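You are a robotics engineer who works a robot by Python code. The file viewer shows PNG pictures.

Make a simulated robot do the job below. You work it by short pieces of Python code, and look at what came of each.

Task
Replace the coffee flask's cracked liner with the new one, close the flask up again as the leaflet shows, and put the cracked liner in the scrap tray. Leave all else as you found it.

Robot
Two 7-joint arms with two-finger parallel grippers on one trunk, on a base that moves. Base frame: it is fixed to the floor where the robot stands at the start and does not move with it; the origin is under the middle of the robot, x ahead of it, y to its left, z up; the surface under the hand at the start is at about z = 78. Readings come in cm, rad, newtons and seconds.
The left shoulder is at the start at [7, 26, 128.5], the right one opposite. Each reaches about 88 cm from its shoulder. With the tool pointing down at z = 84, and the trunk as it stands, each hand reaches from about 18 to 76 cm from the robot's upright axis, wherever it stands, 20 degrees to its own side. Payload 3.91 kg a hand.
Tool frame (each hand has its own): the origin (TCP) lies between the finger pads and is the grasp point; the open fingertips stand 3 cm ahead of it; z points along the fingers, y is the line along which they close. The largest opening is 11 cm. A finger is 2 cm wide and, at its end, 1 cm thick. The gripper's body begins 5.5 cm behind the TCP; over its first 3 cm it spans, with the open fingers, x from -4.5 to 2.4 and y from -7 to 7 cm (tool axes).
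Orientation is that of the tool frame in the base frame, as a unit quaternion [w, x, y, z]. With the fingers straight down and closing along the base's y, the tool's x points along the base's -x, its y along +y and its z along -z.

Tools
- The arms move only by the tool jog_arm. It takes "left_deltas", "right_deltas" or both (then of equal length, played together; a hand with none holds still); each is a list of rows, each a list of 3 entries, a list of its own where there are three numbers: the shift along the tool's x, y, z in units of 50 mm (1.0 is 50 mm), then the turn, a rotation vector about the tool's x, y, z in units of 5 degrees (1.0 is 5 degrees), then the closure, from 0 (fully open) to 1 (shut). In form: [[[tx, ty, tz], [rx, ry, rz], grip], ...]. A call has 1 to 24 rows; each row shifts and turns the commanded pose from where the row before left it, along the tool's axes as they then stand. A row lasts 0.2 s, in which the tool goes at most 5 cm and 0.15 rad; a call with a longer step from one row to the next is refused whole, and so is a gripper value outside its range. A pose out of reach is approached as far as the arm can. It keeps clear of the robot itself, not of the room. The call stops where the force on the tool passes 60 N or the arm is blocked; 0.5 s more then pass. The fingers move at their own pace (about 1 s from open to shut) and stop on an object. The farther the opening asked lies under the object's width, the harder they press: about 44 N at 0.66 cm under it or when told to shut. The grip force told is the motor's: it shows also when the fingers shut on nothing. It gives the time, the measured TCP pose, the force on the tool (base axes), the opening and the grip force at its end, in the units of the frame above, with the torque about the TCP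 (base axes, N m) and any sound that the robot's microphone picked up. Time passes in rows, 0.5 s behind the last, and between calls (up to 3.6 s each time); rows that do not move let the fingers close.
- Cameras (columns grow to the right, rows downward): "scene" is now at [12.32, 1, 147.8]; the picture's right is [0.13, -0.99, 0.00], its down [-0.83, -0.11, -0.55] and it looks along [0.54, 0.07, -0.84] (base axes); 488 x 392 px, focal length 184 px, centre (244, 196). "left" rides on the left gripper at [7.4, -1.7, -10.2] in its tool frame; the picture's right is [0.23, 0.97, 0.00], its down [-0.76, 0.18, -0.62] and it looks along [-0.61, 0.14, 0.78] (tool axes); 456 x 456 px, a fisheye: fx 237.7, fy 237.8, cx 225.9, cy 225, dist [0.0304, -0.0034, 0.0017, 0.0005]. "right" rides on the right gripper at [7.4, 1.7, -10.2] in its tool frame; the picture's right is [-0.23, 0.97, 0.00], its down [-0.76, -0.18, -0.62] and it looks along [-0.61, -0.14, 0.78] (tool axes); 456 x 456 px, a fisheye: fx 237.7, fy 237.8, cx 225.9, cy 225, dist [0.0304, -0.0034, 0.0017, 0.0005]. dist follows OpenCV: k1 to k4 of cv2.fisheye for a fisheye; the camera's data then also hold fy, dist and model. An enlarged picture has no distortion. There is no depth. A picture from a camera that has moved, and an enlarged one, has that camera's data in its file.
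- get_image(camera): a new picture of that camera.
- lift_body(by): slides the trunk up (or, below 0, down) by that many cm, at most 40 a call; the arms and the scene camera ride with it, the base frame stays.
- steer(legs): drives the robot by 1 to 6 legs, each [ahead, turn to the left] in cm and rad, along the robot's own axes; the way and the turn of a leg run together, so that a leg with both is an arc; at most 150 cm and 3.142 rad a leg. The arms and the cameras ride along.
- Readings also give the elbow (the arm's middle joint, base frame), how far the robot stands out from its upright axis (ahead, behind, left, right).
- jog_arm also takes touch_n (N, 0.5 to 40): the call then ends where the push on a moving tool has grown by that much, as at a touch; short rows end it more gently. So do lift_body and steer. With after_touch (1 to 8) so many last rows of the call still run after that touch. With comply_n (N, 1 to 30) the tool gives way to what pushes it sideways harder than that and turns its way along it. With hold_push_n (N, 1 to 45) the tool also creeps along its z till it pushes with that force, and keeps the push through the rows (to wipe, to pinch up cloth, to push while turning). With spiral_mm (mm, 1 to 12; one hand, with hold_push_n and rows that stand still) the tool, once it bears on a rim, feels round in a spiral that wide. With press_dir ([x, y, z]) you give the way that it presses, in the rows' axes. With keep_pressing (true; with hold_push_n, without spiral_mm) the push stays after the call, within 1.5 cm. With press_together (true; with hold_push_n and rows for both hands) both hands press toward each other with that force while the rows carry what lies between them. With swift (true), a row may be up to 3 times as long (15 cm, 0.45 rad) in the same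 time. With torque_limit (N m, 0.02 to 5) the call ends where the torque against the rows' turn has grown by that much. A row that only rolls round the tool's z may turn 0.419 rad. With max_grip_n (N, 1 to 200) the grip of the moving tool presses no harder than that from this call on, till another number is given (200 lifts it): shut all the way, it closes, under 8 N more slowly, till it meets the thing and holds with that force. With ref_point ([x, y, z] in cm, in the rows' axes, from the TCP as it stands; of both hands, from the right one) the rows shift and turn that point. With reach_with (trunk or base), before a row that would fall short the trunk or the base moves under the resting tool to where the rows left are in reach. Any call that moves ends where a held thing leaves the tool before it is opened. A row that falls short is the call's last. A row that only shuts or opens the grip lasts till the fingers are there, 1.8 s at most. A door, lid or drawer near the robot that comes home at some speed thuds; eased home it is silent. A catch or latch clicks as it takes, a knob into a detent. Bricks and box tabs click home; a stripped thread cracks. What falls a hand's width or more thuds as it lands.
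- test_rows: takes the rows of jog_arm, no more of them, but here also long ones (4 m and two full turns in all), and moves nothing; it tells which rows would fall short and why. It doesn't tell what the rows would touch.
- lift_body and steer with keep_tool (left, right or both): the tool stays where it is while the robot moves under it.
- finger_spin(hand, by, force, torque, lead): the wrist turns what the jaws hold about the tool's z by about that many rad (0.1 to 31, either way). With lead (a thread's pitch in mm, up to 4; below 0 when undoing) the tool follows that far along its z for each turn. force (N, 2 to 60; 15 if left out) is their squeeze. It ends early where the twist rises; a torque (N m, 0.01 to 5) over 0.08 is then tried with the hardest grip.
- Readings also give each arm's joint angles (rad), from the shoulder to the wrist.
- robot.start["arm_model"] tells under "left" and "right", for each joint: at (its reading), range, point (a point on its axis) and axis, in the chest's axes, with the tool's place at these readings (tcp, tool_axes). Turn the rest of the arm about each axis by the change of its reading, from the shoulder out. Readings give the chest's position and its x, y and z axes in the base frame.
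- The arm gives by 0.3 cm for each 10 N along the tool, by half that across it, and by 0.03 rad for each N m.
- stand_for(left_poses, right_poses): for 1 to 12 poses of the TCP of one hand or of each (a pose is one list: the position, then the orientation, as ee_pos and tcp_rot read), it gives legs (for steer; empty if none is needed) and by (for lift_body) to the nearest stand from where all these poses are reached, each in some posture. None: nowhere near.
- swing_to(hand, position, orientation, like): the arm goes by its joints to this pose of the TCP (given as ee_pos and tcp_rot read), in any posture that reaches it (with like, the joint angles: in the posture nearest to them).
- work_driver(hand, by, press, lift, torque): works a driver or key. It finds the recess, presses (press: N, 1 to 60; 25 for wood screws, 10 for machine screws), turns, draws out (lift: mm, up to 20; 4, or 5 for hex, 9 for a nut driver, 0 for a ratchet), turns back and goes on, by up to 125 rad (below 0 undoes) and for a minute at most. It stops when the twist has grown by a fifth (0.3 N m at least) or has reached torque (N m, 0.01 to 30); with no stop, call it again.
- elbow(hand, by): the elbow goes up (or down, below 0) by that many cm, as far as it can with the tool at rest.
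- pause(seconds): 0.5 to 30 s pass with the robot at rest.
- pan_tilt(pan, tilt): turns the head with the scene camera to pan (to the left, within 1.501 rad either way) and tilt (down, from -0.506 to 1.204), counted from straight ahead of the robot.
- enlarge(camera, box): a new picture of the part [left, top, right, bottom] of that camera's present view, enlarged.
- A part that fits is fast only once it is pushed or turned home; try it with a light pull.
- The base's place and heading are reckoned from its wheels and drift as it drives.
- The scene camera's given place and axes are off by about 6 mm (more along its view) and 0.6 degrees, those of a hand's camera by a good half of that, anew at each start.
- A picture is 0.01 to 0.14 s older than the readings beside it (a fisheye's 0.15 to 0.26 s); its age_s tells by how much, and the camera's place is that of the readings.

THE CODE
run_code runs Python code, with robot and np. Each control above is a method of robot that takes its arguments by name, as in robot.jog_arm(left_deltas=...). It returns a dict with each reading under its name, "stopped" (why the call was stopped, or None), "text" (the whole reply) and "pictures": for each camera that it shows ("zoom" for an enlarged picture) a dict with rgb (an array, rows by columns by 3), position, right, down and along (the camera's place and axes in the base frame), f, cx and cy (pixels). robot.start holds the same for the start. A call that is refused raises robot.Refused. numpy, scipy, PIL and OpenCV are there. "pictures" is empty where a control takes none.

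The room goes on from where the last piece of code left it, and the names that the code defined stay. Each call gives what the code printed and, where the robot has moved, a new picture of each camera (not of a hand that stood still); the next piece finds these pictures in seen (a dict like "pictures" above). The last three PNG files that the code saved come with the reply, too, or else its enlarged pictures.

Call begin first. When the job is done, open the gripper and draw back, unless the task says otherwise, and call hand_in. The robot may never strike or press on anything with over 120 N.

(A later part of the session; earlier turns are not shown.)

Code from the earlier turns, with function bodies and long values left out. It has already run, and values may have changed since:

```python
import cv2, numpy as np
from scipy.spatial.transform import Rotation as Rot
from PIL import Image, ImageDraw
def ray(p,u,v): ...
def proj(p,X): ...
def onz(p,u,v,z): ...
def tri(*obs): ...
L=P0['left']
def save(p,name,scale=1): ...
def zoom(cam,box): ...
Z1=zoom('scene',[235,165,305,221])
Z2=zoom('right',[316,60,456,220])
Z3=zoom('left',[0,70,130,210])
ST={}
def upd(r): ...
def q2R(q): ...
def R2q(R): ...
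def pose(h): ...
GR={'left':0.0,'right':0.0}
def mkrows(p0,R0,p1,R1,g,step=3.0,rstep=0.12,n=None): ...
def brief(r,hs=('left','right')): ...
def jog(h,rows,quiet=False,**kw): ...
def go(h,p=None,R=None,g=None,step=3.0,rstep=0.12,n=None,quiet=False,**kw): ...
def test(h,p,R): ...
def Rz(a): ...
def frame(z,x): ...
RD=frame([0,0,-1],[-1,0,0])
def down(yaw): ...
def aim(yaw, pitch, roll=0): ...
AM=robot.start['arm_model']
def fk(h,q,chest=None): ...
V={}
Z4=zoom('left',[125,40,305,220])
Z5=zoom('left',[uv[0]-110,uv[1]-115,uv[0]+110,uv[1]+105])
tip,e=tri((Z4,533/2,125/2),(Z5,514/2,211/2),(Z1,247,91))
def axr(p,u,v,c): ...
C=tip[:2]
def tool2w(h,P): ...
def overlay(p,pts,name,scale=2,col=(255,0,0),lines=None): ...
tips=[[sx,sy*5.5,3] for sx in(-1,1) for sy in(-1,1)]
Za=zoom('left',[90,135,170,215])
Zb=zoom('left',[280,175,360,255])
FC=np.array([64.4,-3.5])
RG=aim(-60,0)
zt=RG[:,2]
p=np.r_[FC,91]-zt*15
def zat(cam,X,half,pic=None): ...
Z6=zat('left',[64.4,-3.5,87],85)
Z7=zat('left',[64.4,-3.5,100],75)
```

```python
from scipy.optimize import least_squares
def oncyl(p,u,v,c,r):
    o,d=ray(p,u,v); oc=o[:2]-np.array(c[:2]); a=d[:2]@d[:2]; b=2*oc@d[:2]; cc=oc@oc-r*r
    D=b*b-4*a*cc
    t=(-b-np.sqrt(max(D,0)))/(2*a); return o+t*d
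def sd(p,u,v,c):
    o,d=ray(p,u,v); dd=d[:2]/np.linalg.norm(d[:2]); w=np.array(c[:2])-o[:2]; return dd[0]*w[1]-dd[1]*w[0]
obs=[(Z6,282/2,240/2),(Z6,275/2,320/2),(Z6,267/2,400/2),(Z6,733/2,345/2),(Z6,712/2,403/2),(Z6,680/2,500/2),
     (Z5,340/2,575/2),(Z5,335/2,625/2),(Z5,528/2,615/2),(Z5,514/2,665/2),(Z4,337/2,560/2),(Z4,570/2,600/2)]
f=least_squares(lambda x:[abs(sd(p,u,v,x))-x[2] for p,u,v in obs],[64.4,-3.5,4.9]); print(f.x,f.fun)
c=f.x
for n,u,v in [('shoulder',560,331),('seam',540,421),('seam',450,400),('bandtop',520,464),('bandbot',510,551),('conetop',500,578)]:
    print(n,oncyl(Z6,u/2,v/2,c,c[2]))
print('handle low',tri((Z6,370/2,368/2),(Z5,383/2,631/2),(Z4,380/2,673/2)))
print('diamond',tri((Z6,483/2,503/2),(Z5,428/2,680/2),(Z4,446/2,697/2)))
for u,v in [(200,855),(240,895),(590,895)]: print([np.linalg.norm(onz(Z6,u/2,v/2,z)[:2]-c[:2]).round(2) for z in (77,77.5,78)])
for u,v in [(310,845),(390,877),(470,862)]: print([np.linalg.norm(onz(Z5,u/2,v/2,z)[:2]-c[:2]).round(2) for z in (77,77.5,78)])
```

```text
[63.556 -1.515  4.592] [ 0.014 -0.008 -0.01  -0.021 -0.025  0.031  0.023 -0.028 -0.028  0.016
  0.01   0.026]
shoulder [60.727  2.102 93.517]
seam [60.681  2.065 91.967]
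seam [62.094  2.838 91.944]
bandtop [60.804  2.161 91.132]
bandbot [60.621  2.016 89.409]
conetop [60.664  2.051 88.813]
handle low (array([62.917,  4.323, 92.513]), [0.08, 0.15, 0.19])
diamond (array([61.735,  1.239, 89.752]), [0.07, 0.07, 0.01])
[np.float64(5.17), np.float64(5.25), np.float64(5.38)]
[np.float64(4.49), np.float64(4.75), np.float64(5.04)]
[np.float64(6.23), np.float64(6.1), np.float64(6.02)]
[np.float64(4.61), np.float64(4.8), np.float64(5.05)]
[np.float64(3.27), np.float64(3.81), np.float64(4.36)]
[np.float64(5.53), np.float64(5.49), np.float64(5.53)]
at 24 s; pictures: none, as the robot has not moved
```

```python
r=go('right',[60,-26,116],None,quiet=True)
test('right',[60,-18,116],down(55))
test('right',[60,-18,116],down(55)@Rot.from_euler('y',-20,degrees=True).as_matrix())
print(down(55)@Rot.from_euler('y',-20,degrees=True).as_matrix())
brief(ST|{'text':''})
```

```text
right hand would fall short: row 4, 5, 6, 7, 8, 9, 10, 11, 12 (row 4: the arm would meet the robot's body; short by 0.3 cm and 0.035 rad; another posture of the arm reaches the last pose; with reach_with the robot looks for a place from which the rows are in reach)
right hand would fall short: row 4, 5, 6, 7, 8, 9, 10, 11, 12 (row 4: the arm would meet the robot's body; short by 0.5 cm and 0.07 rad; another posture of the arm reaches the last pose; with reach_with the robot looks for a place from which the rows are in reach)
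[[-0.539 -0.819  0.196]
 [-0.77   0.574  0.28 ]
 [-0.342  0.    -0.94 ]]
left p [56.79, 9.43, 91.11] q [0.355, 0.613, -0.351, 0.613] F [-0.3, -0.3, 0.8] T [0.01, 0.03, 0.0] open 10.98 gf 0.1 elb [32.3, 45.53, 107.95] j [0.915, 0.618, -1.873, 1.449, 0.639, 0.281, -2.019]
right p [60.1, -26.11, 115.98] q [0.0, 0.0, 1.0, 0.0] F [-0.7, 0.2, 0.4] T [0.0, -0.03, -0.01] open 11.0 gf 0.1 elb [38.08, -15.17, 147.24] j [2.176, -0.349, 2.323, 1.433, 1.133, 0.627, -2.578]
  >
at 25 s; pictures: scene, right
```

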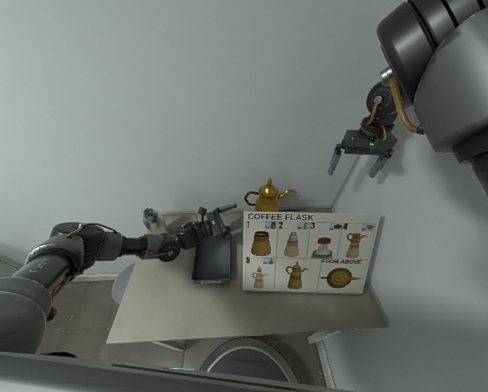

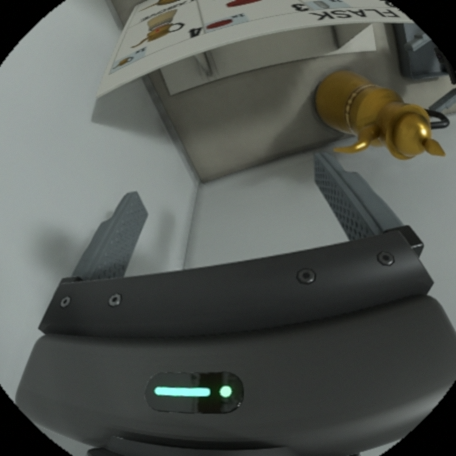

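```python
Z8=zoom('right',[306,50,456,200]); save(Z8,'a.png',2)
Z9=zoom('scene',[240,170,300,218]); save(Z9,'b.png',2)
```

```text
at 25 s; pictures: a.png, b.png
```

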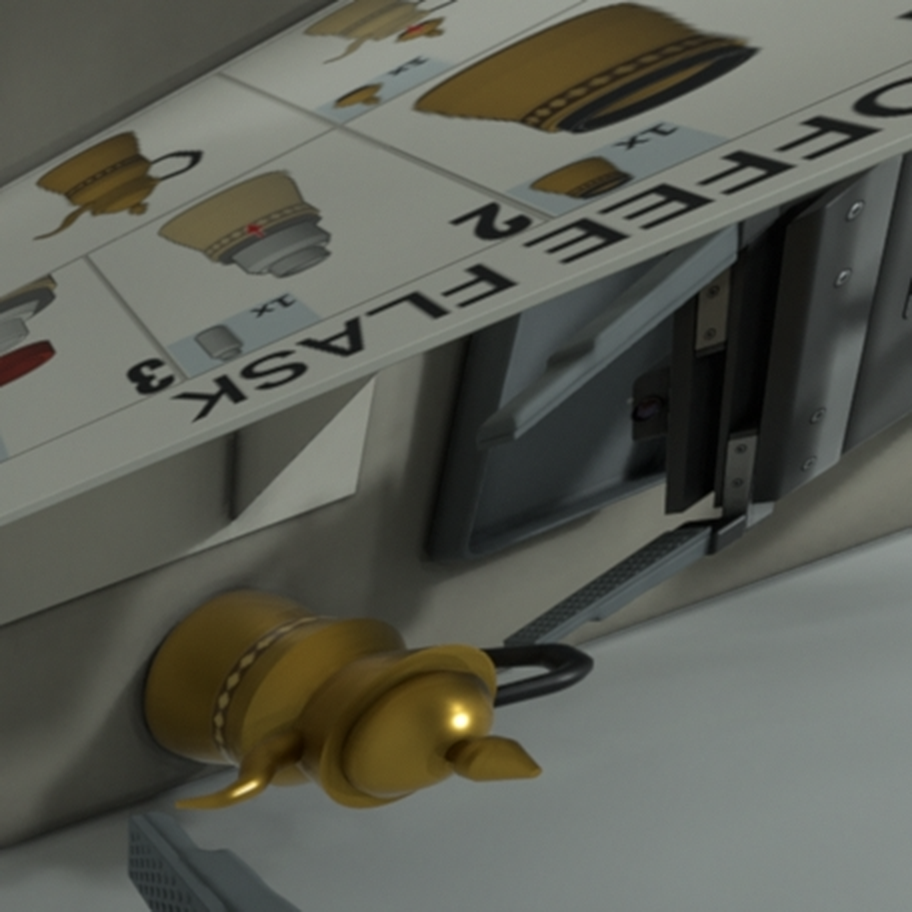

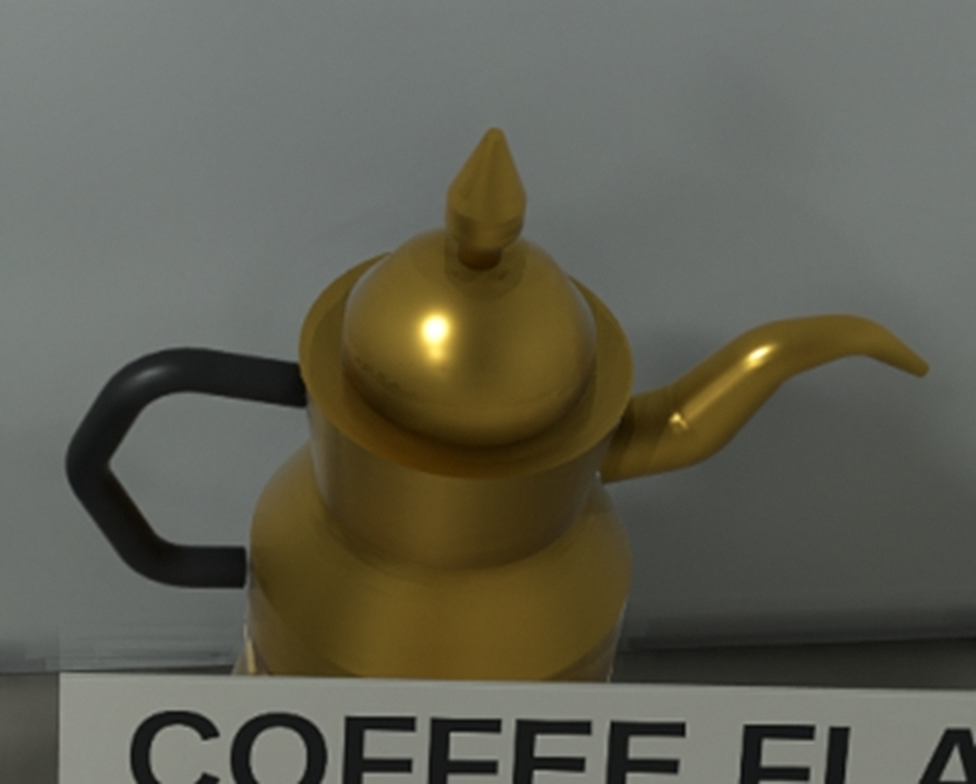

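```python
o1=(Z4,533/2,125/2);o2=(Z5,514/2,211/2);o3=(Z8,541/2,771/2);o4=(Z9,494/2,128/2)
print(tri(o1,o2,o3),tri(o1,o2,o4),tri(o3,o4),tri(o1,o2,o3,o4))
print('spout',tri((Z8,177/2,804/2),(Z9,927/2,372/2)))
# left finger tip as a reference seen by right cam
print('pred', proj(Z8,tool2w('left',tips))*2)
obs2=obs+[(Z8,370/2,617/2),(Z8,272/2,784/2)]
for cc in [(64.3,-3.2),(64.1,-2.8),(63.9,-2.4)]:
    print(cc,np.round([sd(p,u,v,cc) for p,u,v in obs2],2))
    print('  ',[ (n,oncyl(Z6,u/2,v/2,cc,4.8)[2].round(2)) for n,u,v in [('shoulder',560,331),('seam',540,421),('bandtop',520,464),('bandbot',510,551),('conetop',500,578)]])
```

```text
(array([ 63.757,  -1.844, 106.974]), [0.18, 0.1, 0.15]) (array([ 64.55 ,  -3.447, 106.809]), [0.18, 0.21, 0.1]) (array([ 62.874,  -3.381, 108.191]), [0.03, 0.03]) (array([ 63.942,  -2.758, 107.095]), [0.35, 0.32, 0.73, 0.74])
spout (array([ 64.242, -13.985, 100.791]), [0.21, 0.21])
pred [[485.244 646.597]
 [457.215 468.912]
 [515.132 649.066]
 [491.727 459.876]]
(64.3, -3.2) [-5.05 -5.03 -5.03  4.85  4.84  4.9  -4.93 -4.88  4.75  4.79 -4.91  4.87
 -5.78  3.5 ]
   [('shoulder', np.float64(93.09)), ('seam', np.float64(91.4)), ('bandtop', np.float64(90.5)), ('bandbot', np.float64(88.62)), ('conetop', np.float64(87.98))]
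(64.1, -2.8) [-4.96 -4.94 -4.94  4.76  4.75  4.81 -4.88 -4.82  4.68  4.73 -4.86  4.79
 -5.48  3.9 ]
   [('shoulder', np.float64(93.21)), ('seam', np.float64(91.56)), ('bandtop', np.float64(90.67)), ('bandbot', np.float64(88.84)), ('conetop', np.float64(88.21))]
(63.9, -2.4) [-4.88 -4.86 -4.85  4.67  4.67  4.73 -4.82 -4.77  4.62  4.66 -4.8   4.7
 -5.19  4.3 ]
   [('shoulder', np.float64(93.33)), ('seam', np.float64(91.72)), ('bandtop', np.float64(90.85)), ('bandbot', np.float64(89.06)), ('conetop', np.float64(88.44))]
at 25 s; pictures: none, as the robot has not moved
```

```python
FC=np.array([63.85,-2.25]); ZG=89.0
r=go('left',np.r_[FC,ZG]-zt*15,RG,step=1.5,touch_n=6,quiet=True)
r=go('left',np.r_[FC,ZG]-zt*8,RG,step=1.5,touch_n=6)
V['l7']=robot.get_image(camera='left')['pictures']['left']
Z10=zat('left',np.r_[FC,90],115); save(Z10,'a.png',2)
```

```text
left p [59.86, 4.77, 88.95] q [0.355, 0.614, -0.354, 0.61] F [0.5, 0.4, -0.2] T [0.0, -0.02, -0.01] open 10.98 gf 0.1 elb [33.8, 40.0, 105.42] j [0.887, 0.459, -1.82, 1.241, 0.6, 0.311, -1.986]
  > left joints allow a turn about the tool's z of: [1.396, -6.283]
at 30 s; pictures: scene, left, a.png
```

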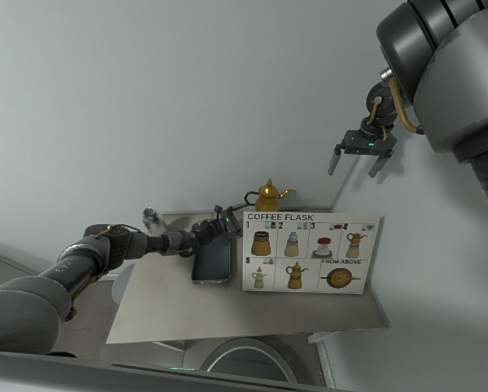

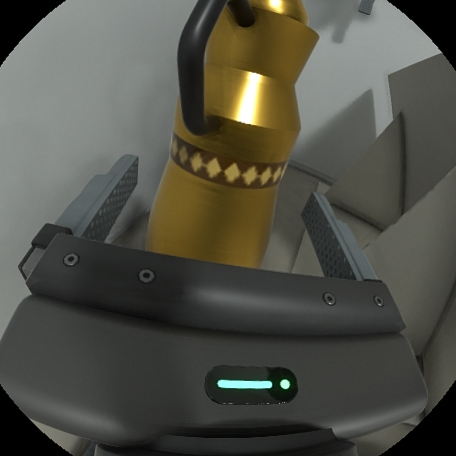

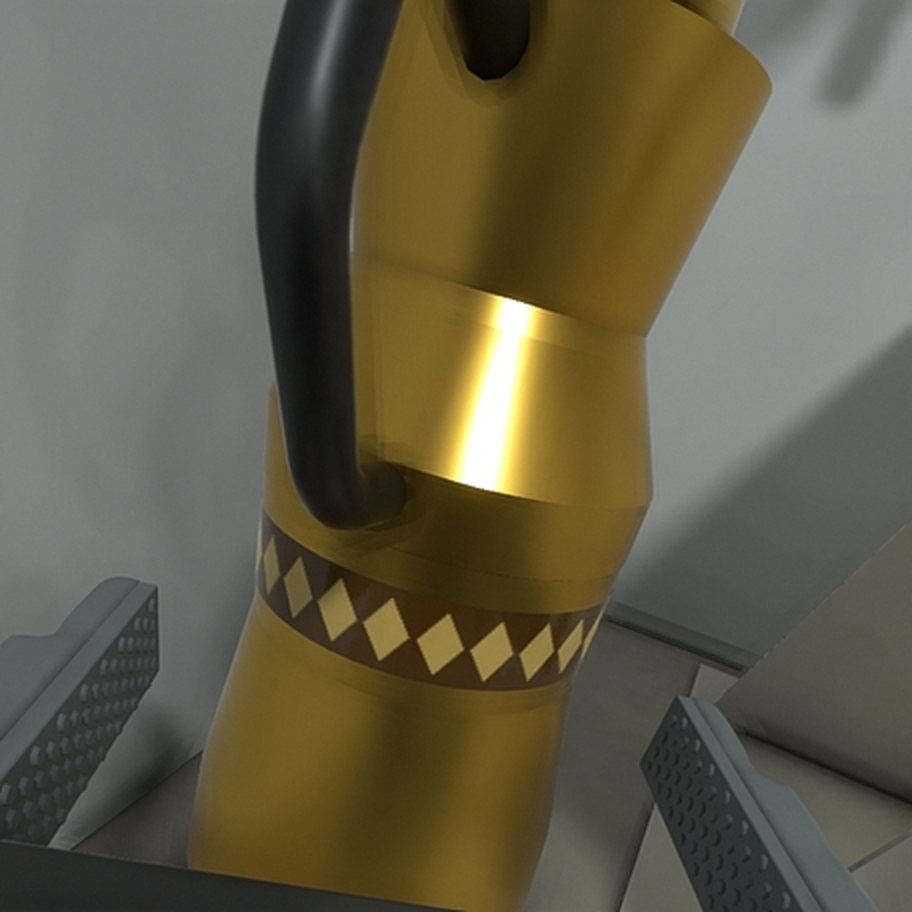

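```python
obs3=obs+[(Z10,269/2,410/2),(Z10,263/2,500/2),(Z10,257/2,575/2),(Z10,646/2,512/2),(Z10,615/2,585/2),(Z10,583/2,660/2)]
f=least_squares(lambda x:[abs(sd(p,u,v,x))-x[2] for p,u,v in obs3],[64.4,-3.5,4.9]); print(f.x,f.fun)
c=f.x
p,Rm=pose('left'); print('in tool',Rm.T@(np.r_[c[:2],p[2]]-p))
for n,u,v in [('shoulder',500,491),('seam',500,575),('bandtop',480,611),('bandbot',470,688)]:
    print(n,oncyl(Z10,u/2,v/2,c,c[2]))
print('handle low',tri((Z6,370/2,368/2),(Z5,383/2,631/2),(Z4,380/2,673/2),(Z10,345/2,528/2)))
print('diamond',tri((Z6,483/2,503/2),(Z5,428/2,680/2),(Z4,446/2,697/2),(Z10,441/2,645/2)))
```

```text
[64.013 -2.39   4.758] [ 0.024  0.002 -0.001  0.025  0.02   0.079 -0.037 -0.09  -0.032  0.014
 -0.056  0.057  0.077  0.045  0.039 -0.059 -0.055 -0.053]
in tool [ 0.035 -0.04   8.277]
shoulder [61.362  1.561 93.109]
seam [60.954  1.254 91.513]
bandtop [61.103  1.374 90.667]
bandbot [60.853  1.168 88.762]
handle low (array([63.012,  4.17 , 92.36 ]), [0.06, 0.2, 0.18, 0.15])
diamond (array([61.827,  1.084, 89.581]), [0.04, 0.14, 0.03, 0.17])
at 30 s; pictures: none, as the robot has not moved
```

```python
FC=c[:2].copy(); FC0=FC.copy()
r=go('left',np.r_[FC,ZG]-zt*4.2,RG,step=1.0,touch_n=4)
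save(robot.get_image(camera='left')['pictures']['left'],'a.png',2)
```

```text
left p [62.0, 1.15, 88.78] q [0.353, 0.612, -0.354, 0.613] F [0.1, 0.5, -0.1] T [0.01, 0.03, 0.0] open 10.98 gf 0.1 elb [34.94, 36.59, 105.09] j [0.888, 0.353, -1.789, 1.117, 0.574, 0.325, -1.969]
  > left joints allow a turn about the tool's z of: [1.396, -6.283]
at 32 s; pictures: scene, left, a.png
```

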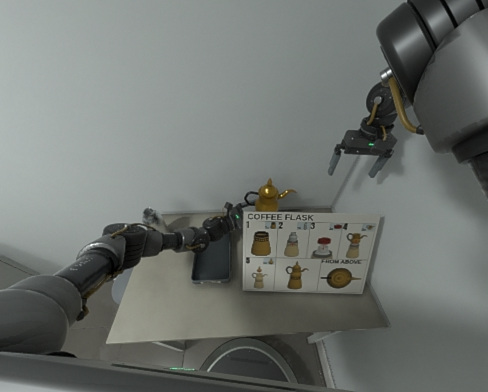

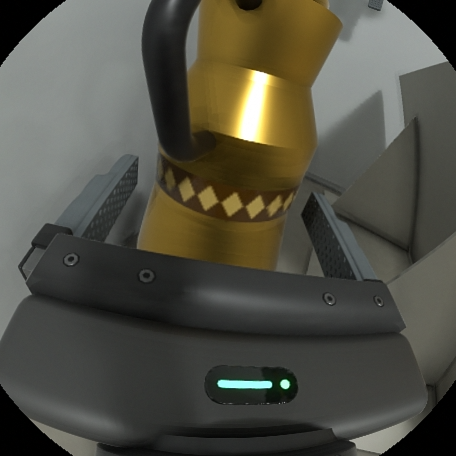

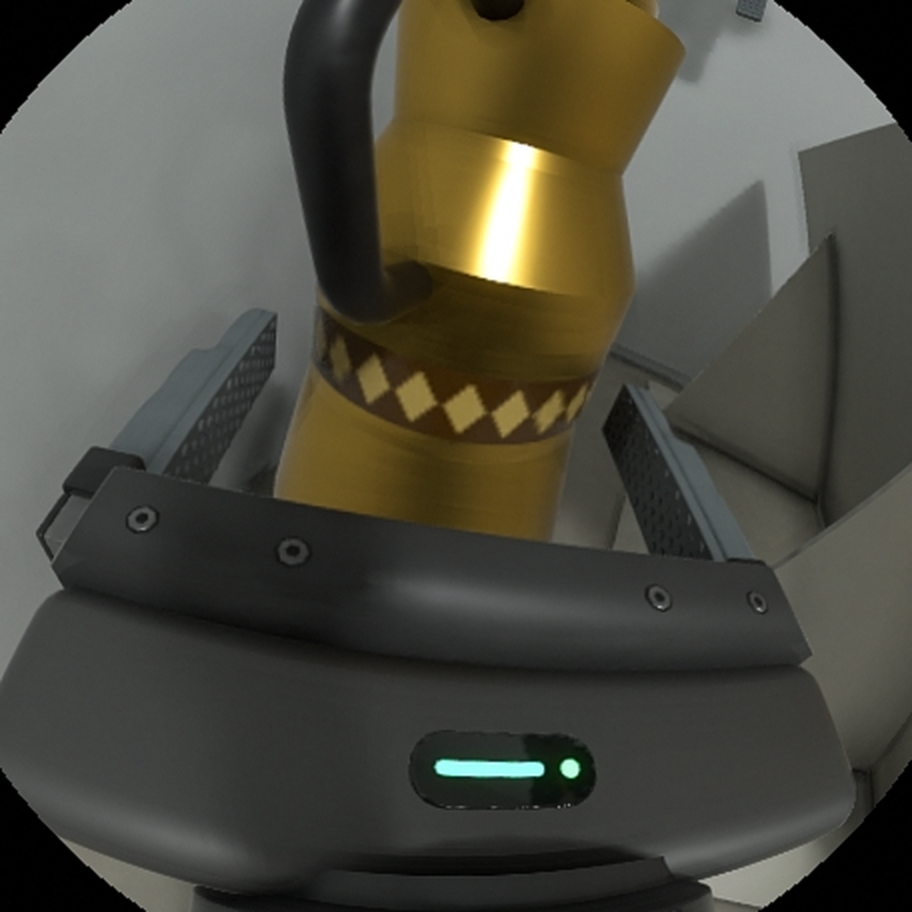

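```python
r=go('left',np.r_[FC,ZG+0.15]-zt*1.7,RG,step=0.7,touch_n=4)
V['l8']=robot.get_image(camera='left')['pictures']['left']
save(V['l8'],'a.png',2)
```

```text
left p [62.98, -0.95, 89.26] q [0.353, 0.611, -0.355, 0.613] F [-0.2, -0.2, -0.2] T [0.03, 0.03, 0.0] open 10.98 gf 0.0 elb [35.76, 33.96, 104.55] j [0.897, 0.298, -1.775, 1.058, 0.553, 0.325, -1.958]
  > left joints allow a turn about the tool's z of: [1.571, -6.283]
at 34 s; pictures: scene, left, a.png
```

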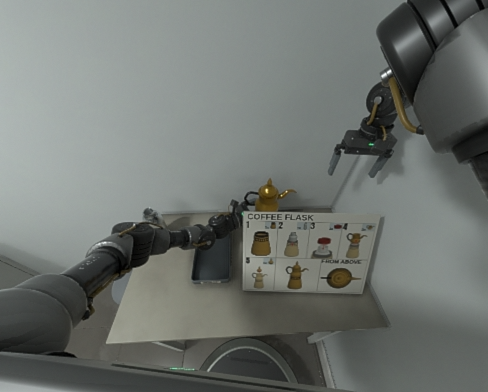

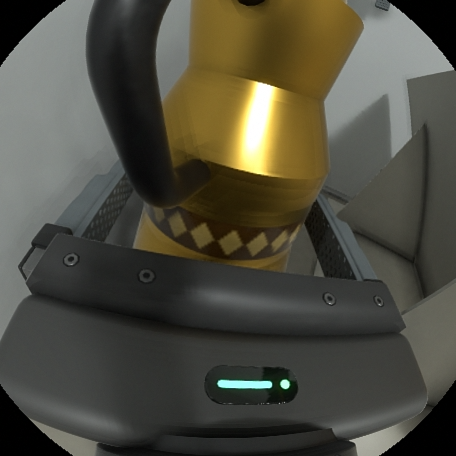

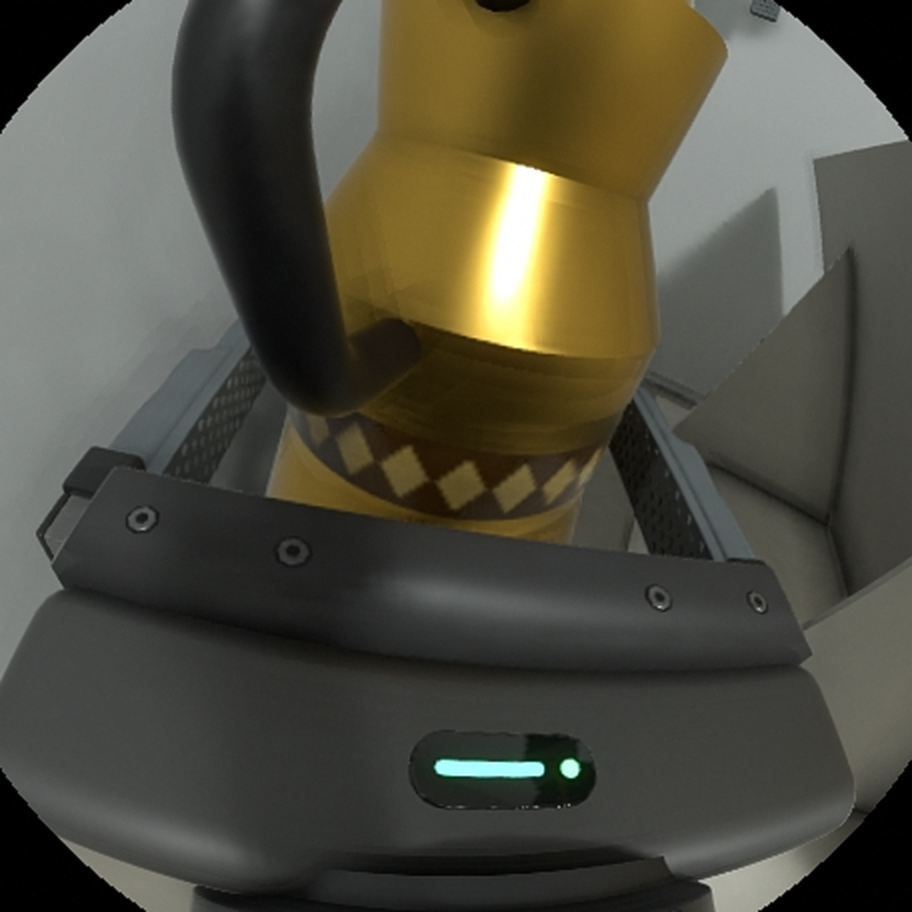

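```python
Z0=[[0,0,0],[0,0,0]]
def grip(h,g,n=3,**kw):
    return jog(h,[[[0,0,0],[0,0,0],float(g)]]*n,**kw)
r=grip('left',0.16,3)
r=grip('left',1.0,4)
LP0=pose('left')
V['l9']=robot.get_image(camera='left')['pictures']['left']
```

```text
left p [63.04, -0.9, 89.21] q [0.353, 0.612, -0.354, 0.613] F [-0.5, -2.2, -0.4] T [-0.03, 0.03, -0.02] open 9.39 gf 8.6 elb [35.76, 33.96, 104.55] j [0.895, 0.298, -1.775, 1.059, 0.553, 0.325, -1.958]
  > left joints allow a turn about the tool's z of: [1.571, -6.283]
left p [63.04, -0.89, 89.21] q [0.353, 0.611, -0.354, 0.613] F [-0.8, -2.0, 0.2] T [-0.02, -0.03, 0.02] open 9.35 gf 42.4 elb [35.76, 33.96, 104.55] j [0.895, 0.298, -1.775, 1.059, 0.552, 0.325, -1.958]
  > left joints allow a turn about the tool's z of: [1.571, -6.283]
at 36 s; pictures: scene, left
```

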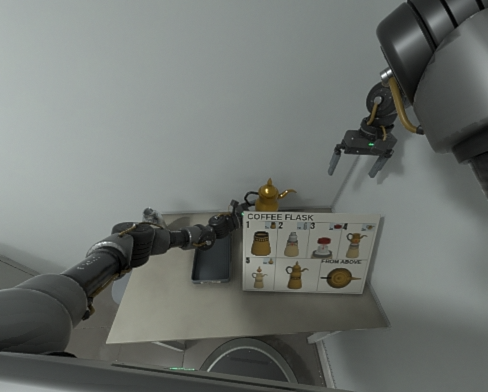

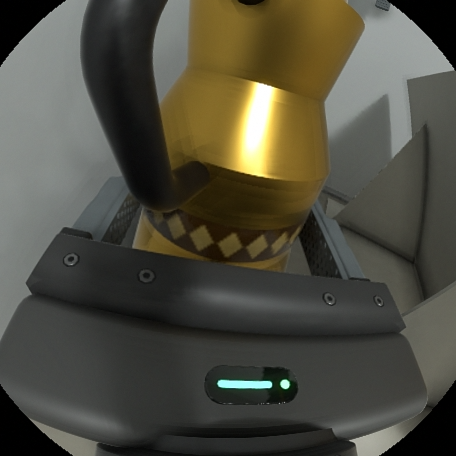

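```python
p,_=pose('left')
r=go('left',p+[0,0,1.5],RG,step=0.5)
r=upd(robot.pause(seconds=1)); brief(r,('left',))
r=go('left',p+[0,0,6.5],RG,step=1.0)
```

```text
left p [63.12, -0.83, 90.75] q [0.355, 0.613, -0.351, 0.613] F [0.2, 0.9, -8.9] T [0.21, 0.12, 0.0] open 9.35 gf 42.5 elb [35.92, 35.17, 105.71] j [0.922, 0.326, -1.777, 1.133, 0.538, 0.283, -1.96]
  > left joints allow a turn about the tool's z of: [1.571, -6.283]
left p [62.98, -0.82, 90.69] q [0.355, 0.612, -0.352, 0.613] F [-0.2, 1.1, -8.8] T [0.14, 0.09, 0.0] open 9.35 gf 42.5 elb [35.94, 35.43, 105.76] j [0.922, 0.326, -1.777, 1.134, 0.538, 0.281, -1.962]
left p [63.17, -1.04, 95.64] q [0.352, 0.613, -0.355, 0.612] F [0.2, 0.5, -10.6] T [0.15, 0.06, -0.03] open 9.35 gf 42.3 elb [37.38, 37.56, 109.0] j [1.026, 0.389, -1.815, 1.311, 0.511, 0.159, -1.948]
  > left joints allow a turn about the tool's z of: [1.396, -6.283]
at 40 s; pictures: scene, left
```

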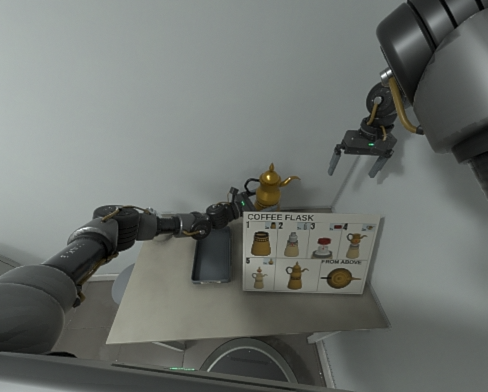

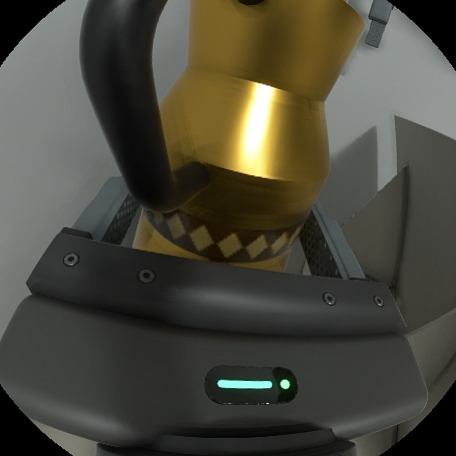

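```python
def path_rows(h,wps,step=2.5,rstep=0.1,g=None):
    p0,R0=pose(h); rows=[]; g=GR[h] if g is None else g
    for p1,R1 in wps:
        p1=np.array(p1,float); rows+=mkrows(p0,R0,p1,R1,g,step,rstep); p0,R0=p1,R1
    return rows
def testpath(h,wps):
    rows=path_rows(h,wps,step=6,rstep=0.3)
    print(len(rows),robot.test_rows(**{h+'_deltas':rows[:24]})['text'])
wps=[([62.5,1,108],RG),([60,15,108],RG),([46,26,108],aim(-45,0))]
testpath('left',wps)
testpath('left',wps+[([35,35,108],aim(-30,0)),([35,35,89.2],aim(-30,0))])
testpath('right',[([50,-26,116],RD)])
```

```text
9 every row is in reach
16 every row is in reach
2 right hand would fall short: row 1, 2 (row 1: the arm would meet the robot's body; short by 3.2 cm and 0.0 rad; another posture of the arm reaches the last pose; with reach_with the robot looks for a place from which the rows are in reach)
at 40 s; pictures: scene
```

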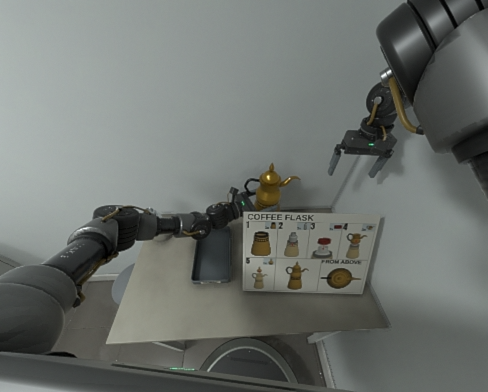

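```python
r=jog('left',path_rows('left',wps[:1],step=1.5),touch_n=12)
if not r['stopped']:
    r=jog('left',path_rows('left',wps[1:2],step=1.5),touch_n=12)
```

```text
left p [62.45, 1.29, 108.26] q [0.353, 0.613, -0.353, 0.613] F [0.7, 0.0, -9.3] T [0.14, 0.06, 0.0] open 9.35 gf 42.5 elb [38.35, 43.5, 116.74] j [1.229, 0.56, -1.759, 1.672, 0.356, -0.033, -1.894]
  > left joints allow a turn about the tool's z of: [1.222, -5.76]
left p [60.01, 14.97, 107.8] q [0.355, 0.613, -0.353, 0.611] F [0.9, 0.5, -8.4] T [0.13, 0.09, -0.02] open 9.35 gf 42.7 elb [31.77, 53.48, 118.71] j [1.225, 0.876, -1.792, 1.778, 0.382, 0.182, -1.887]
  > left joints allow a turn about the tool's z of: [1.222, -5.061]
at 52 s; pictures: scene, left
```

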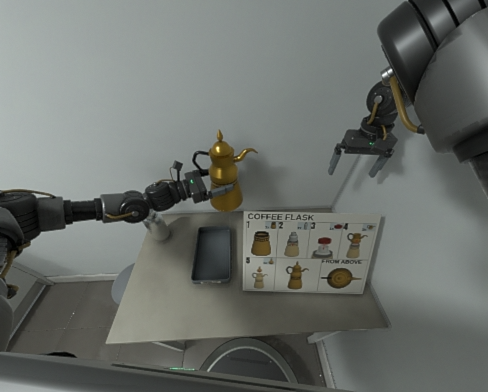

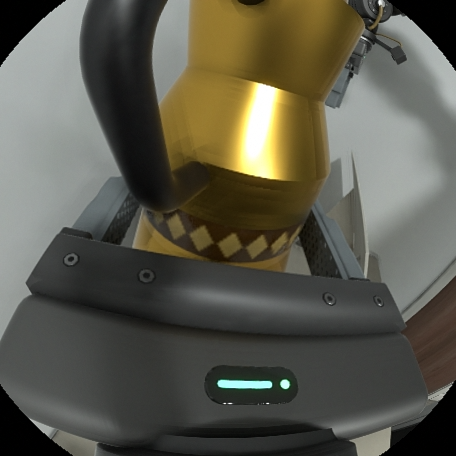

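```python
RW=aim(-30,0)
r=jog('left',path_rows('left',[([46,26,108],aim(-45,0)),([34.2,35.6,108],RW)],step=2))
r=go('left',[34.2,35.6,92.5],RW,step=1.5,touch_n=8)
```

```text
left p [34.09, 35.56, 107.9] q [0.185, 0.682, -0.185, 0.683] F [-0.1, 1.6, -10.0] T [0.08, 0.17, 0.02] open 9.35 gf 42.0 elb [7.32, 63.92, 126.29] j [0.656, 1.583, -2.039, 2.457, 1.04, 0.204, -2.452]
  > left joints allow a turn about the tool's z of: [0.524, -5.411]
left p [34.46, 35.46, 92.33] q [0.18, 0.683, -0.182, 0.684] F [0.9, -0.1, -9.1] T [0.06, 0.12, -0.02] open 9.35 gf 42.4 elb [11.0, 60.29, 113.04] j [0.333, 1.22, -1.881, 1.972, 1.257, 0.279, -2.342]
  > left joints allow a turn about the tool's z of: [0.524, -5.236]
at 63 s; pictures: scene, left
```

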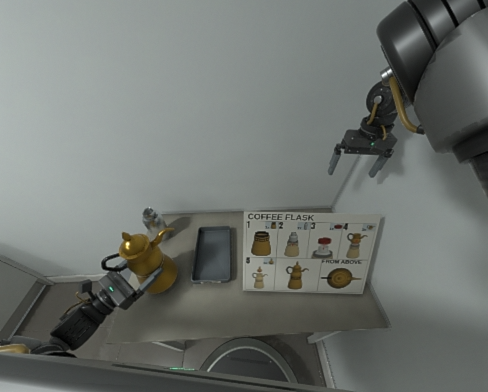

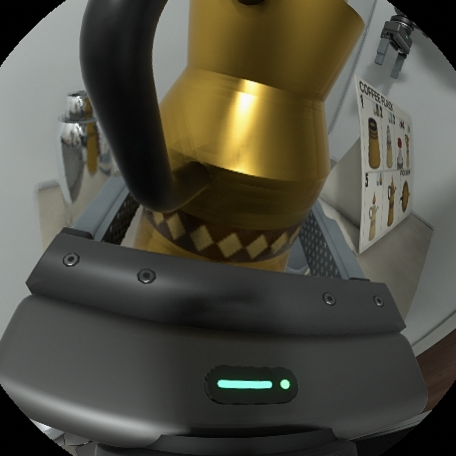

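```python
def ik(h,p,Rm,q0,chest=None,w=0.02,elb=None):
    rg=np.array(AM[h]['range']); q0=np.clip(np.array(q0,float),rg[:,0]+0.03,rg[:,1]-0.03)
    def f(q):
        a,b,pts,_=fk(h,q,chest)
        return np.r_[(a-p),30*Rot.from_matrix(Rm.T@b).as_rotvec(),w*(q-q0)]
    s=least_squares(f,q0,bounds=(rg[:,0]+0.02,rg[:,1]-0.02),max_nfev=60)
    e=f(s.x); return s.x,np.linalg.norm(e[:6])
qR=[1.8,-0.5,1.8,1.5,1.4,-0.2,0]
qR=[1.796,0.478,1.806,1.473,1.459,0.211,0]
print(fk('right',qR)[:3])
targets={'flask':(35.8,34.7,97),'flaskhi':(35.8,34.7,116),'liner':(53.5,40.4,94),'linerhi':(53.5,40.4,114),'tray':(47,17.5,95),'head':(28,13,84),'stop':(28,0,85),'ring':(29,-8,80),'orig':(62,-2,84)}
for bx,by,th,cz in [(0,0,45,128.6),(-4,4,45,128.6),(-4,4,45,135),(-8,10,40,128.6),(-8,14,35,128.6),(-10,22,30,128.6),(-10,22,30,134)]:
    ch=(np.array([bx,by,cz]),Rz(th)); out=[]
    for n,t in targets.items():
        q,e=ik('right',np.array(t,float),down(th+90),qR,ch); out.append(f'{n}:{e:.1f}')
    q,e=ik('left',np.array([34.3,35.6,89.2]),RW,[0.9,0.9,-1.9,1.7,0.6,0.3,-2],ch)
    print(bx,by,th,cz,out,'L',round(e,1),q)
```

```text
(array([ 38.432, -63.811, 102.502]), array([[ 0.939, -0.332,  0.091],
       [-0.343, -0.922,  0.18 ],
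       [ 0.025, -0.2  , -0.979]]), array([[  7.03 , -18.58 , 128.38 ],
       [  7.03 , -25.82 , 128.386],
       [ 16.86 , -31.035, 130.631],
       [ 38.598, -45.9  , 134.878],
       [ 34.471, -68.045, 128.499],
       [ 36.696, -67.234, 121.11 ],
       [ 37.199, -66.244, 115.723]]))
0 0 45 128.6 ['flask:12.5', 'flaskhi:14.5', 'liner:0.4', 'linerhi:0.0', 'tray:5.2', 'head:12.3', 'stop:4.7', 'ring:0.0', 'orig:0.0'] L 0.0 [ 0.901  0.501 -1.928  1.467  0.544  0.38  -2.119]
-4 4 45 128.6 ['flask:12.5', 'flaskhi:11.8', 'liner:0.0', 'linerhi:0.0', 'tray:1.0', 'head:8.4', 'stop:1.5', 'ring:0.0', 'orig:0.0'] L 0.0 [ 0.879  0.387 -1.884  1.422  0.499  0.313 -2.142]
-4 4 45 135 ['flask:11.5', 'flaskhi:12.5', 'liner:0.0', 'linerhi:0.0', 'tray:0.7', 'head:8.9', 'stop:1.4', 'ring:0.0', 'orig:0.0'] L 0.0 [ 0.761  0.294 -1.86   1.147  0.543  0.48  -2.126]
-8 10 40 128.6 ['flask:12.1', 'flaskhi:11.1', 'liner:0.0', 'linerhi:0.0', 'tray:0.0', 'head:5.2', 'stop:0.3', 'ring:0.0', 'orig:0.0'] L 0.0 [ 0.842  0.332 -1.874  1.446  0.541  0.172 -2.189]
-8 14 35 128.6 ['flask:13.5', 'flaskhi:12.5', 'liner:0.2', 'linerhi:0.0', 'tray:0.0', 'head:4.7', 'stop:0.0', 'ring:0.0', 'orig:0.0'] L 0.0 [ 0.794  0.366 -1.879  1.547  0.61   0.062 -2.271]
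-10 22 30 128.6 ['flask:11.7', 'flaskhi:11.2', 'liner:0.3', 'linerhi:0.0', 'tray:0.0', 'head:0.9', 'stop:0.0', 'ring:0.0', 'orig:0.0'] L 0.0 [ 0.726  0.274 -1.865  1.558  0.678 -0.075 -2.37 ]
-10 22 30 134 ['flask:11.3', 'flaskhi:11.7', 'liner:0.0', 'linerhi:0.5', 'tray:0.0', 'head:1.2', 'stop:0.0', 'ring:0.0', 'orig:0.0'] L 0.0 [ 0.605  0.228 -1.777  1.351  0.633  0.096 -2.374]
at 63 s; pictures: none, as the robot has not moved
```

```python
rng=np.random.default_rng(0)
ch=(np.array([0,0,128.6]),np.eye(3))
rg=np.array(AM['right']['range'])
sols=[]
for i in range(40):
    q,e=ik('right',np.array([50,-3,99.]),down(90),rng.uniform(rg[:,0],rg[:,1]),ch,w=0.005)
    if e<0.1: sols.append((q,fk('right',q,ch)[2][3]))
for q,e in sorted(sols,key=lambda s:s[1][1]): print(q.round(2),e.round(0))
```

```text
[ 1.58  0.07 -1.7   1.56 -1.45  0.01  1.49] [ 45. -26. 129.]
[ 1.58  0.07 -1.7   1.56 -1.45  0.01  1.49] [ 45. -26. 129.]
[ 1.59  0.07 -1.7   1.56 -1.44  0.02  1.49] [ 45. -26. 129.]
[ 1.64  0.06 -1.79  1.58 -1.36  0.06  1.52] [ 45. -25. 130.]
[ 1.65  0.06 -1.81  1.59 -1.34  0.08  1.52] [ 45. -25. 131.]
[ 1.99 -0.12 -2.39  1.69 -0.67  0.32  1.78] [ 42. -19. 142.]
at 63 s; pictures: none, as the robot has not moved
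```

```python
r=robot.pan_tilt(pan=1.5,tilt=0.55); save(robot.get_image(camera='scene')['pictures']['scene'],'a.png',2)
r=robot.pan_tilt(pan=-1.5,tilt=0.55); save(robot.get_image(camera='scene')['pictures']['scene'],'b.png',2)
r=upd(robot.pan_tilt(pan=0.1,tilt=0.8))
save(V['l2'],'c.png',2)
```

```text
at 70 s; pictures: scene, left, a.png, b.png, c.png
```

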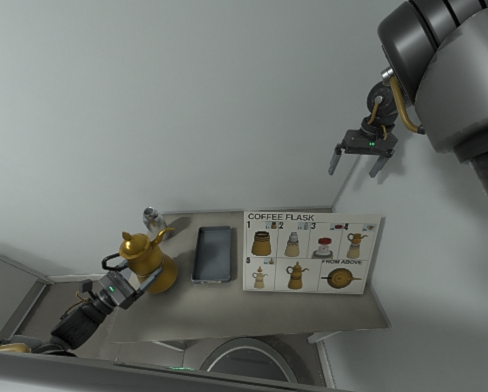

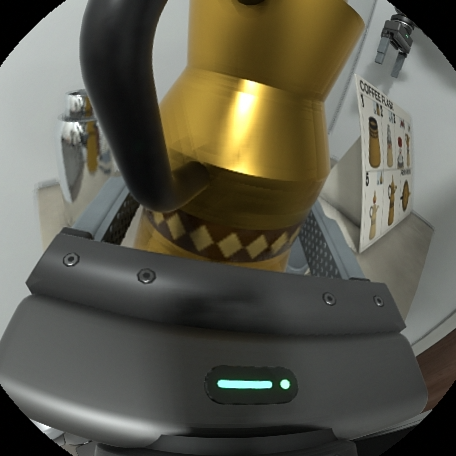

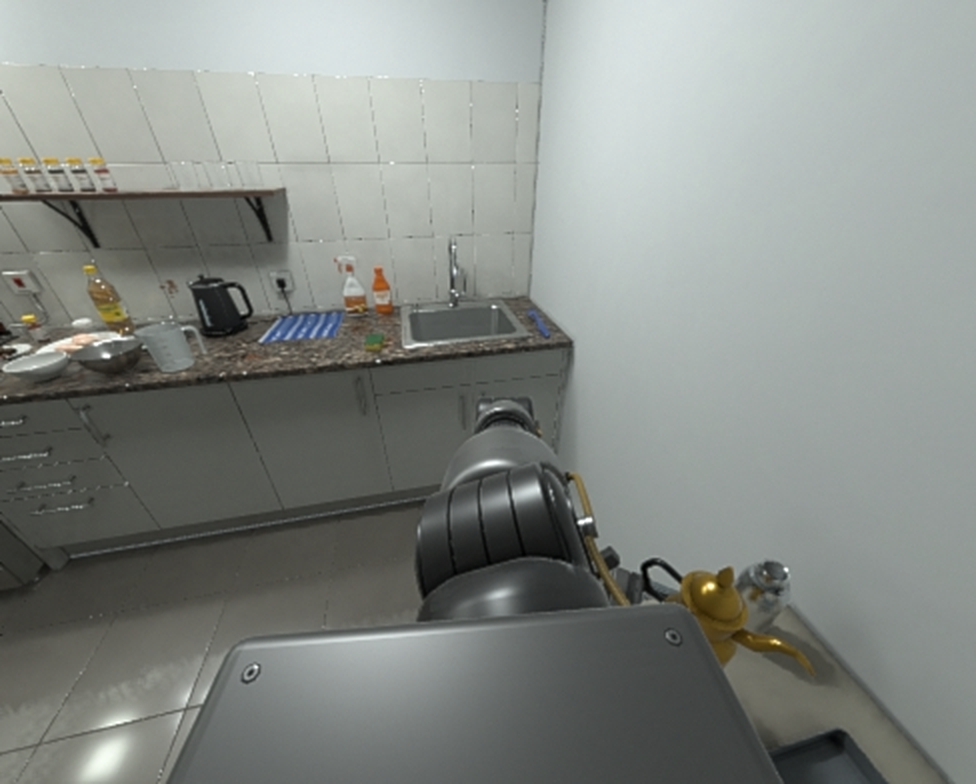

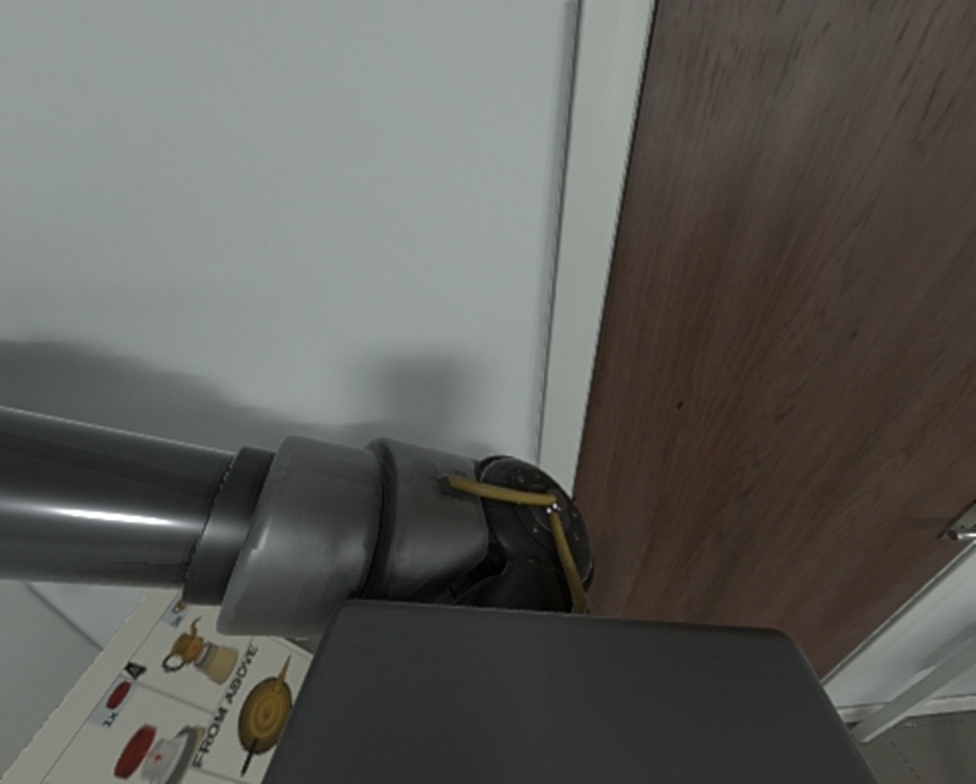

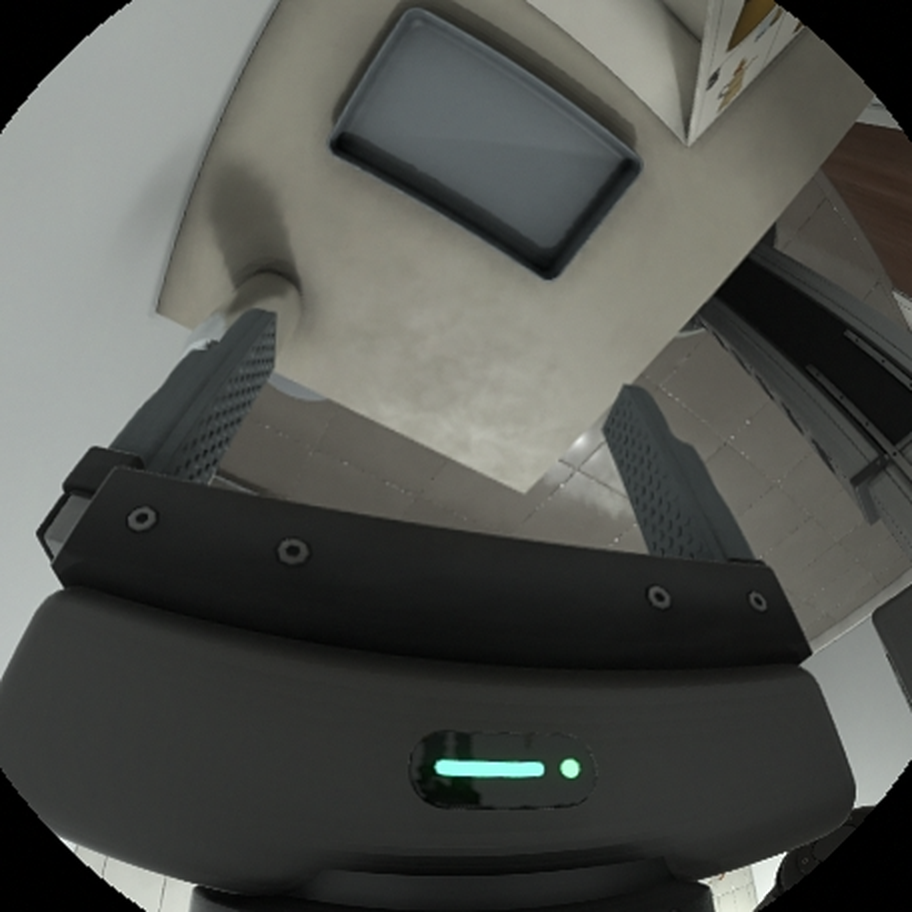

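```python
qR=[1.99,-0.05,-2.2,1.65,-0.9,0.25,1.7]
for bx,by,th,cz in [(-4,4,45,128.6),(-8,10,40,128.6),(-8,14,35,128.6),(-8,14,45,128.6),(-10,18,30,128.6),(-10,18,40,128.6),(-10,22,30,128.6),(-10,18,40,135)]:
    ch=(np.array([bx,by,cz]),Rz(th)); out=[]
    for n,t in targets.items():
        q,e=ik('right',np.array(t,float),down(th+90),qR,ch); out.append(f'{n}:{e:.1f}/j2={q[1]:.2f}/j4={q[3]:.1f}')
    q,e=ik('left',np.array([34.3,35.6,89.2]),RW,[0.9,0.9,-1.9,1.7,0.6,0.3,-2],ch)
    print(bx,by,th,cz,out,'L',round(e,1),q)
```

```text
-4 4 45 128.6 ['flask:0.0/j2=0.02/j4=1.7', 'flaskhi:0.0/j2=0.09/j4=1.8', 'liner:0.0/j2=-0.01/j4=0.9', 'linerhi:0.0/j2=-0.01/j4=1.0', 'tray:0.0/j2=0.52/j4=2.0', 'head:0.0/j2=0.12/j4=2.3', 'stop:1.3/j2=0.37/j4=2.5', 'ring:0.0/j2=0.87/j4=2.4', 'orig:0.0/j2=1.03/j4=1.7'] L 0.0 [ 0.879  0.387 -1.884  1.422  0.499  0.313 -2.142]
-8 10 40 128.6 ['flask:0.0/j2=0.09/j4=1.8', 'flaskhi:0.0/j2=0.16/j4=1.8', 'liner:0.0/j2=0.02/j4=0.9', 'linerhi:0.0/j2=-0.00/j4=1.1', 'tray:0.0/j2=0.58/j4=2.0', 'head:0.0/j2=0.33/j4=2.3', 'stop:0.2/j2=0.70/j4=2.5', 'ring:0.0/j2=1.15/j4=2.3', 'orig:0.0/j2=0.97/j4=1.5'] L 0.0 [ 0.842  0.332 -1.874  1.446  0.541  0.172 -2.189]
-8 14 35 128.6 ['flask:0.0/j2=0.07/j4=1.8', 'flaskhi:0.0/j2=0.15/j4=1.9', 'liner:0.0/j2=-0.01/j4=1.0', 'linerhi:0.0/j2=-0.02/j4=1.1', 'tray:0.0/j2=0.56/j4=2.0', 'head:0.0/j2=0.32/j4=2.3', 'stop:0.0/j2=0.78/j4=2.5', 'ring:0.0/j2=1.19/j4=2.3', 'orig:0.0/j2=0.91/j4=1.4'] L 0.0 [ 0.794  0.366 -1.879  1.547  0.61   0.062 -2.271]
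-8 14 45 128.6 ['flask:0.0/j2=0.26/j4=2.0', 'flaskhi:0.0/j2=0.34/j4=2.1', 'liner:0.0/j2=0.28/j4=1.3', 'linerhi:0.0/j2=0.25/j4=1.4', 'tray:0.0/j2=0.82/j4=2.1', 'head:0.0/j2=0.50/j4=2.4', 'stop:1.1/j2=1.08/j4=2.5', 'ring:0.0/j2=1.38/j4=2.3', 'orig:0.0/j2=1.21/j4=1.5'] L 0.0 [ 0.764  0.212 -1.758  1.414  0.381  0.174 -2.296]
-10 18 30 128.6 ['flask:0.0/j2=0.08/j4=1.8', 'flaskhi:0.0/j2=0.15/j4=1.9', 'liner:0.0/j2=-0.06/j4=0.9', 'linerhi:0.0/j2=-0.06/j4=1.0', 'tray:0.0/j2=0.54/j4=1.9', 'head:0.0/j2=0.43/j4=2.3', 'stop:0.0/j2=0.92/j4=2.4', 'ring:0.0/j2=1.21/j4=2.2', 'orig:0.0/j2=0.80/j4=1.2'] L 0.0 [ 0.758  0.347 -1.865  1.563  0.666 -0.023 -2.318]
-10 18 40 128.6 ['flask:0.0/j2=0.27/j4=2.0', 'flaskhi:0.0/j2=0.35/j4=2.1', 'liner:0.0/j2=0.23/j4=1.2', 'linerhi:0.0/j2=0.22/j4=1.3', 'tray:0.0/j2=0.80/j4=2.1', 'head:0.0/j2=0.62/j4=2.4', 'stop:0.0/j2=1.20/j4=2.5', 'ring:0.0/j2=1.45/j4=2.3', 'orig:0.0/j2=1.10/j4=1.4'] L 0.0 [ 0.745  0.196 -1.78   1.433  0.465  0.078 -2.315]
-10 22 30 128.6 ['flask:0.0/j2=0.16/j4=2.0', 'flaskhi:0.0/j2=0.24/j4=2.0', 'liner:0.0/j2=0.07/j4=1.1', 'linerhi:0.0/j2=0.05/j4=1.2', 'tray:0.0/j2=0.66/j4=2.0', 'head:0.0/j2=0.57/j4=2.3', 'stop:0.0/j2=1.14/j4=2.4', 'ring:0.0/j2=1.36/j4=2.2', 'orig:0.0/j2=0.87/j4=1.2'] L 0.0 [ 0.726  0.274 -1.865  1.558  0.678 -0.075 -2.37 ]
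-10 18 40 135 ['flask:0.0/j2=0.24/j4=1.9', 'flaskhi:0.0/j2=0.33/j4=2.1', 'liner:0.0/j2=0.22/j4=1.1', 'linerhi:0.0/j2=0.24/j4=1.3', 'tray:0.0/j2=0.80/j4=2.0', 'head:0.0/j2=0.65/j4=2.2', 'stop:0.0/j2=1.12/j4=2.3', 'ring:0.0/j2=1.24/j4=2.1', 'orig:0.0/j2=1.00/j4=1.2'] L 0.0 [ 0.663  0.114 -1.811  1.158  0.53   0.256 -2.272]
at 70 s; pictures: none, as the robot has not moved
```

```python
r=upd(robot.lift_body(by=10)); brief(r); print(r['chest position'])
r=upd(robot.steer(legs=[[-27,0]])); brief(r); print(r['robot x, y, heading'])
```

```text
left p [34.5, 35.53, 102.48] q [0.18, 0.683, -0.182, 0.684] F [0.7, 0.1, -9.8] T [0.1, 0.15, 0.0] open 9.35 gf 42.7 elb [11.0, 60.72, 123.37] j [0.332, 1.227, -1.874, 1.983, 1.25, 0.279, -2.349]
right p [60.32, -25.96, 125.86] q [-0.001, 0.0, 1.0, -0.001] F [0.2, -0.6, -0.3] T [0.01, -0.01, -0.01] open 11.0 gf 0.0 elb [37.93, -15.33, 157.31] j [2.183, -0.344, 2.337, 1.431, 1.124, 0.639, -2.58]
[0.12, 0.1, 138.26]
left p [7.05, 35.57, 102.39] q [0.18, 0.683, -0.182, 0.685] F [0.6, 0.0, -9.7] T [0.12, 0.17, 0.06] open 9.35 gf 42.9 elb [-16.25, 60.78, 123.49] j [0.33, 1.227, -1.874, 1.983, 1.25, 0.279, -2.349]
right p [32.99, -25.89, 126.1] q [-0.001, -0.001, 1.0, 0.0] F [-0.6, 0.3, -0.3] T [0.01, -0.01, -0.02] open 11.0 gf 0.0 elb [10.76, -15.35, 157.48] j [2.185, -0.346, 2.337, 1.433, 1.124, 0.639, -2.58]
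[-27.0, -0.16, -0.001]
at 74 s; pictures: scene, right, left
```

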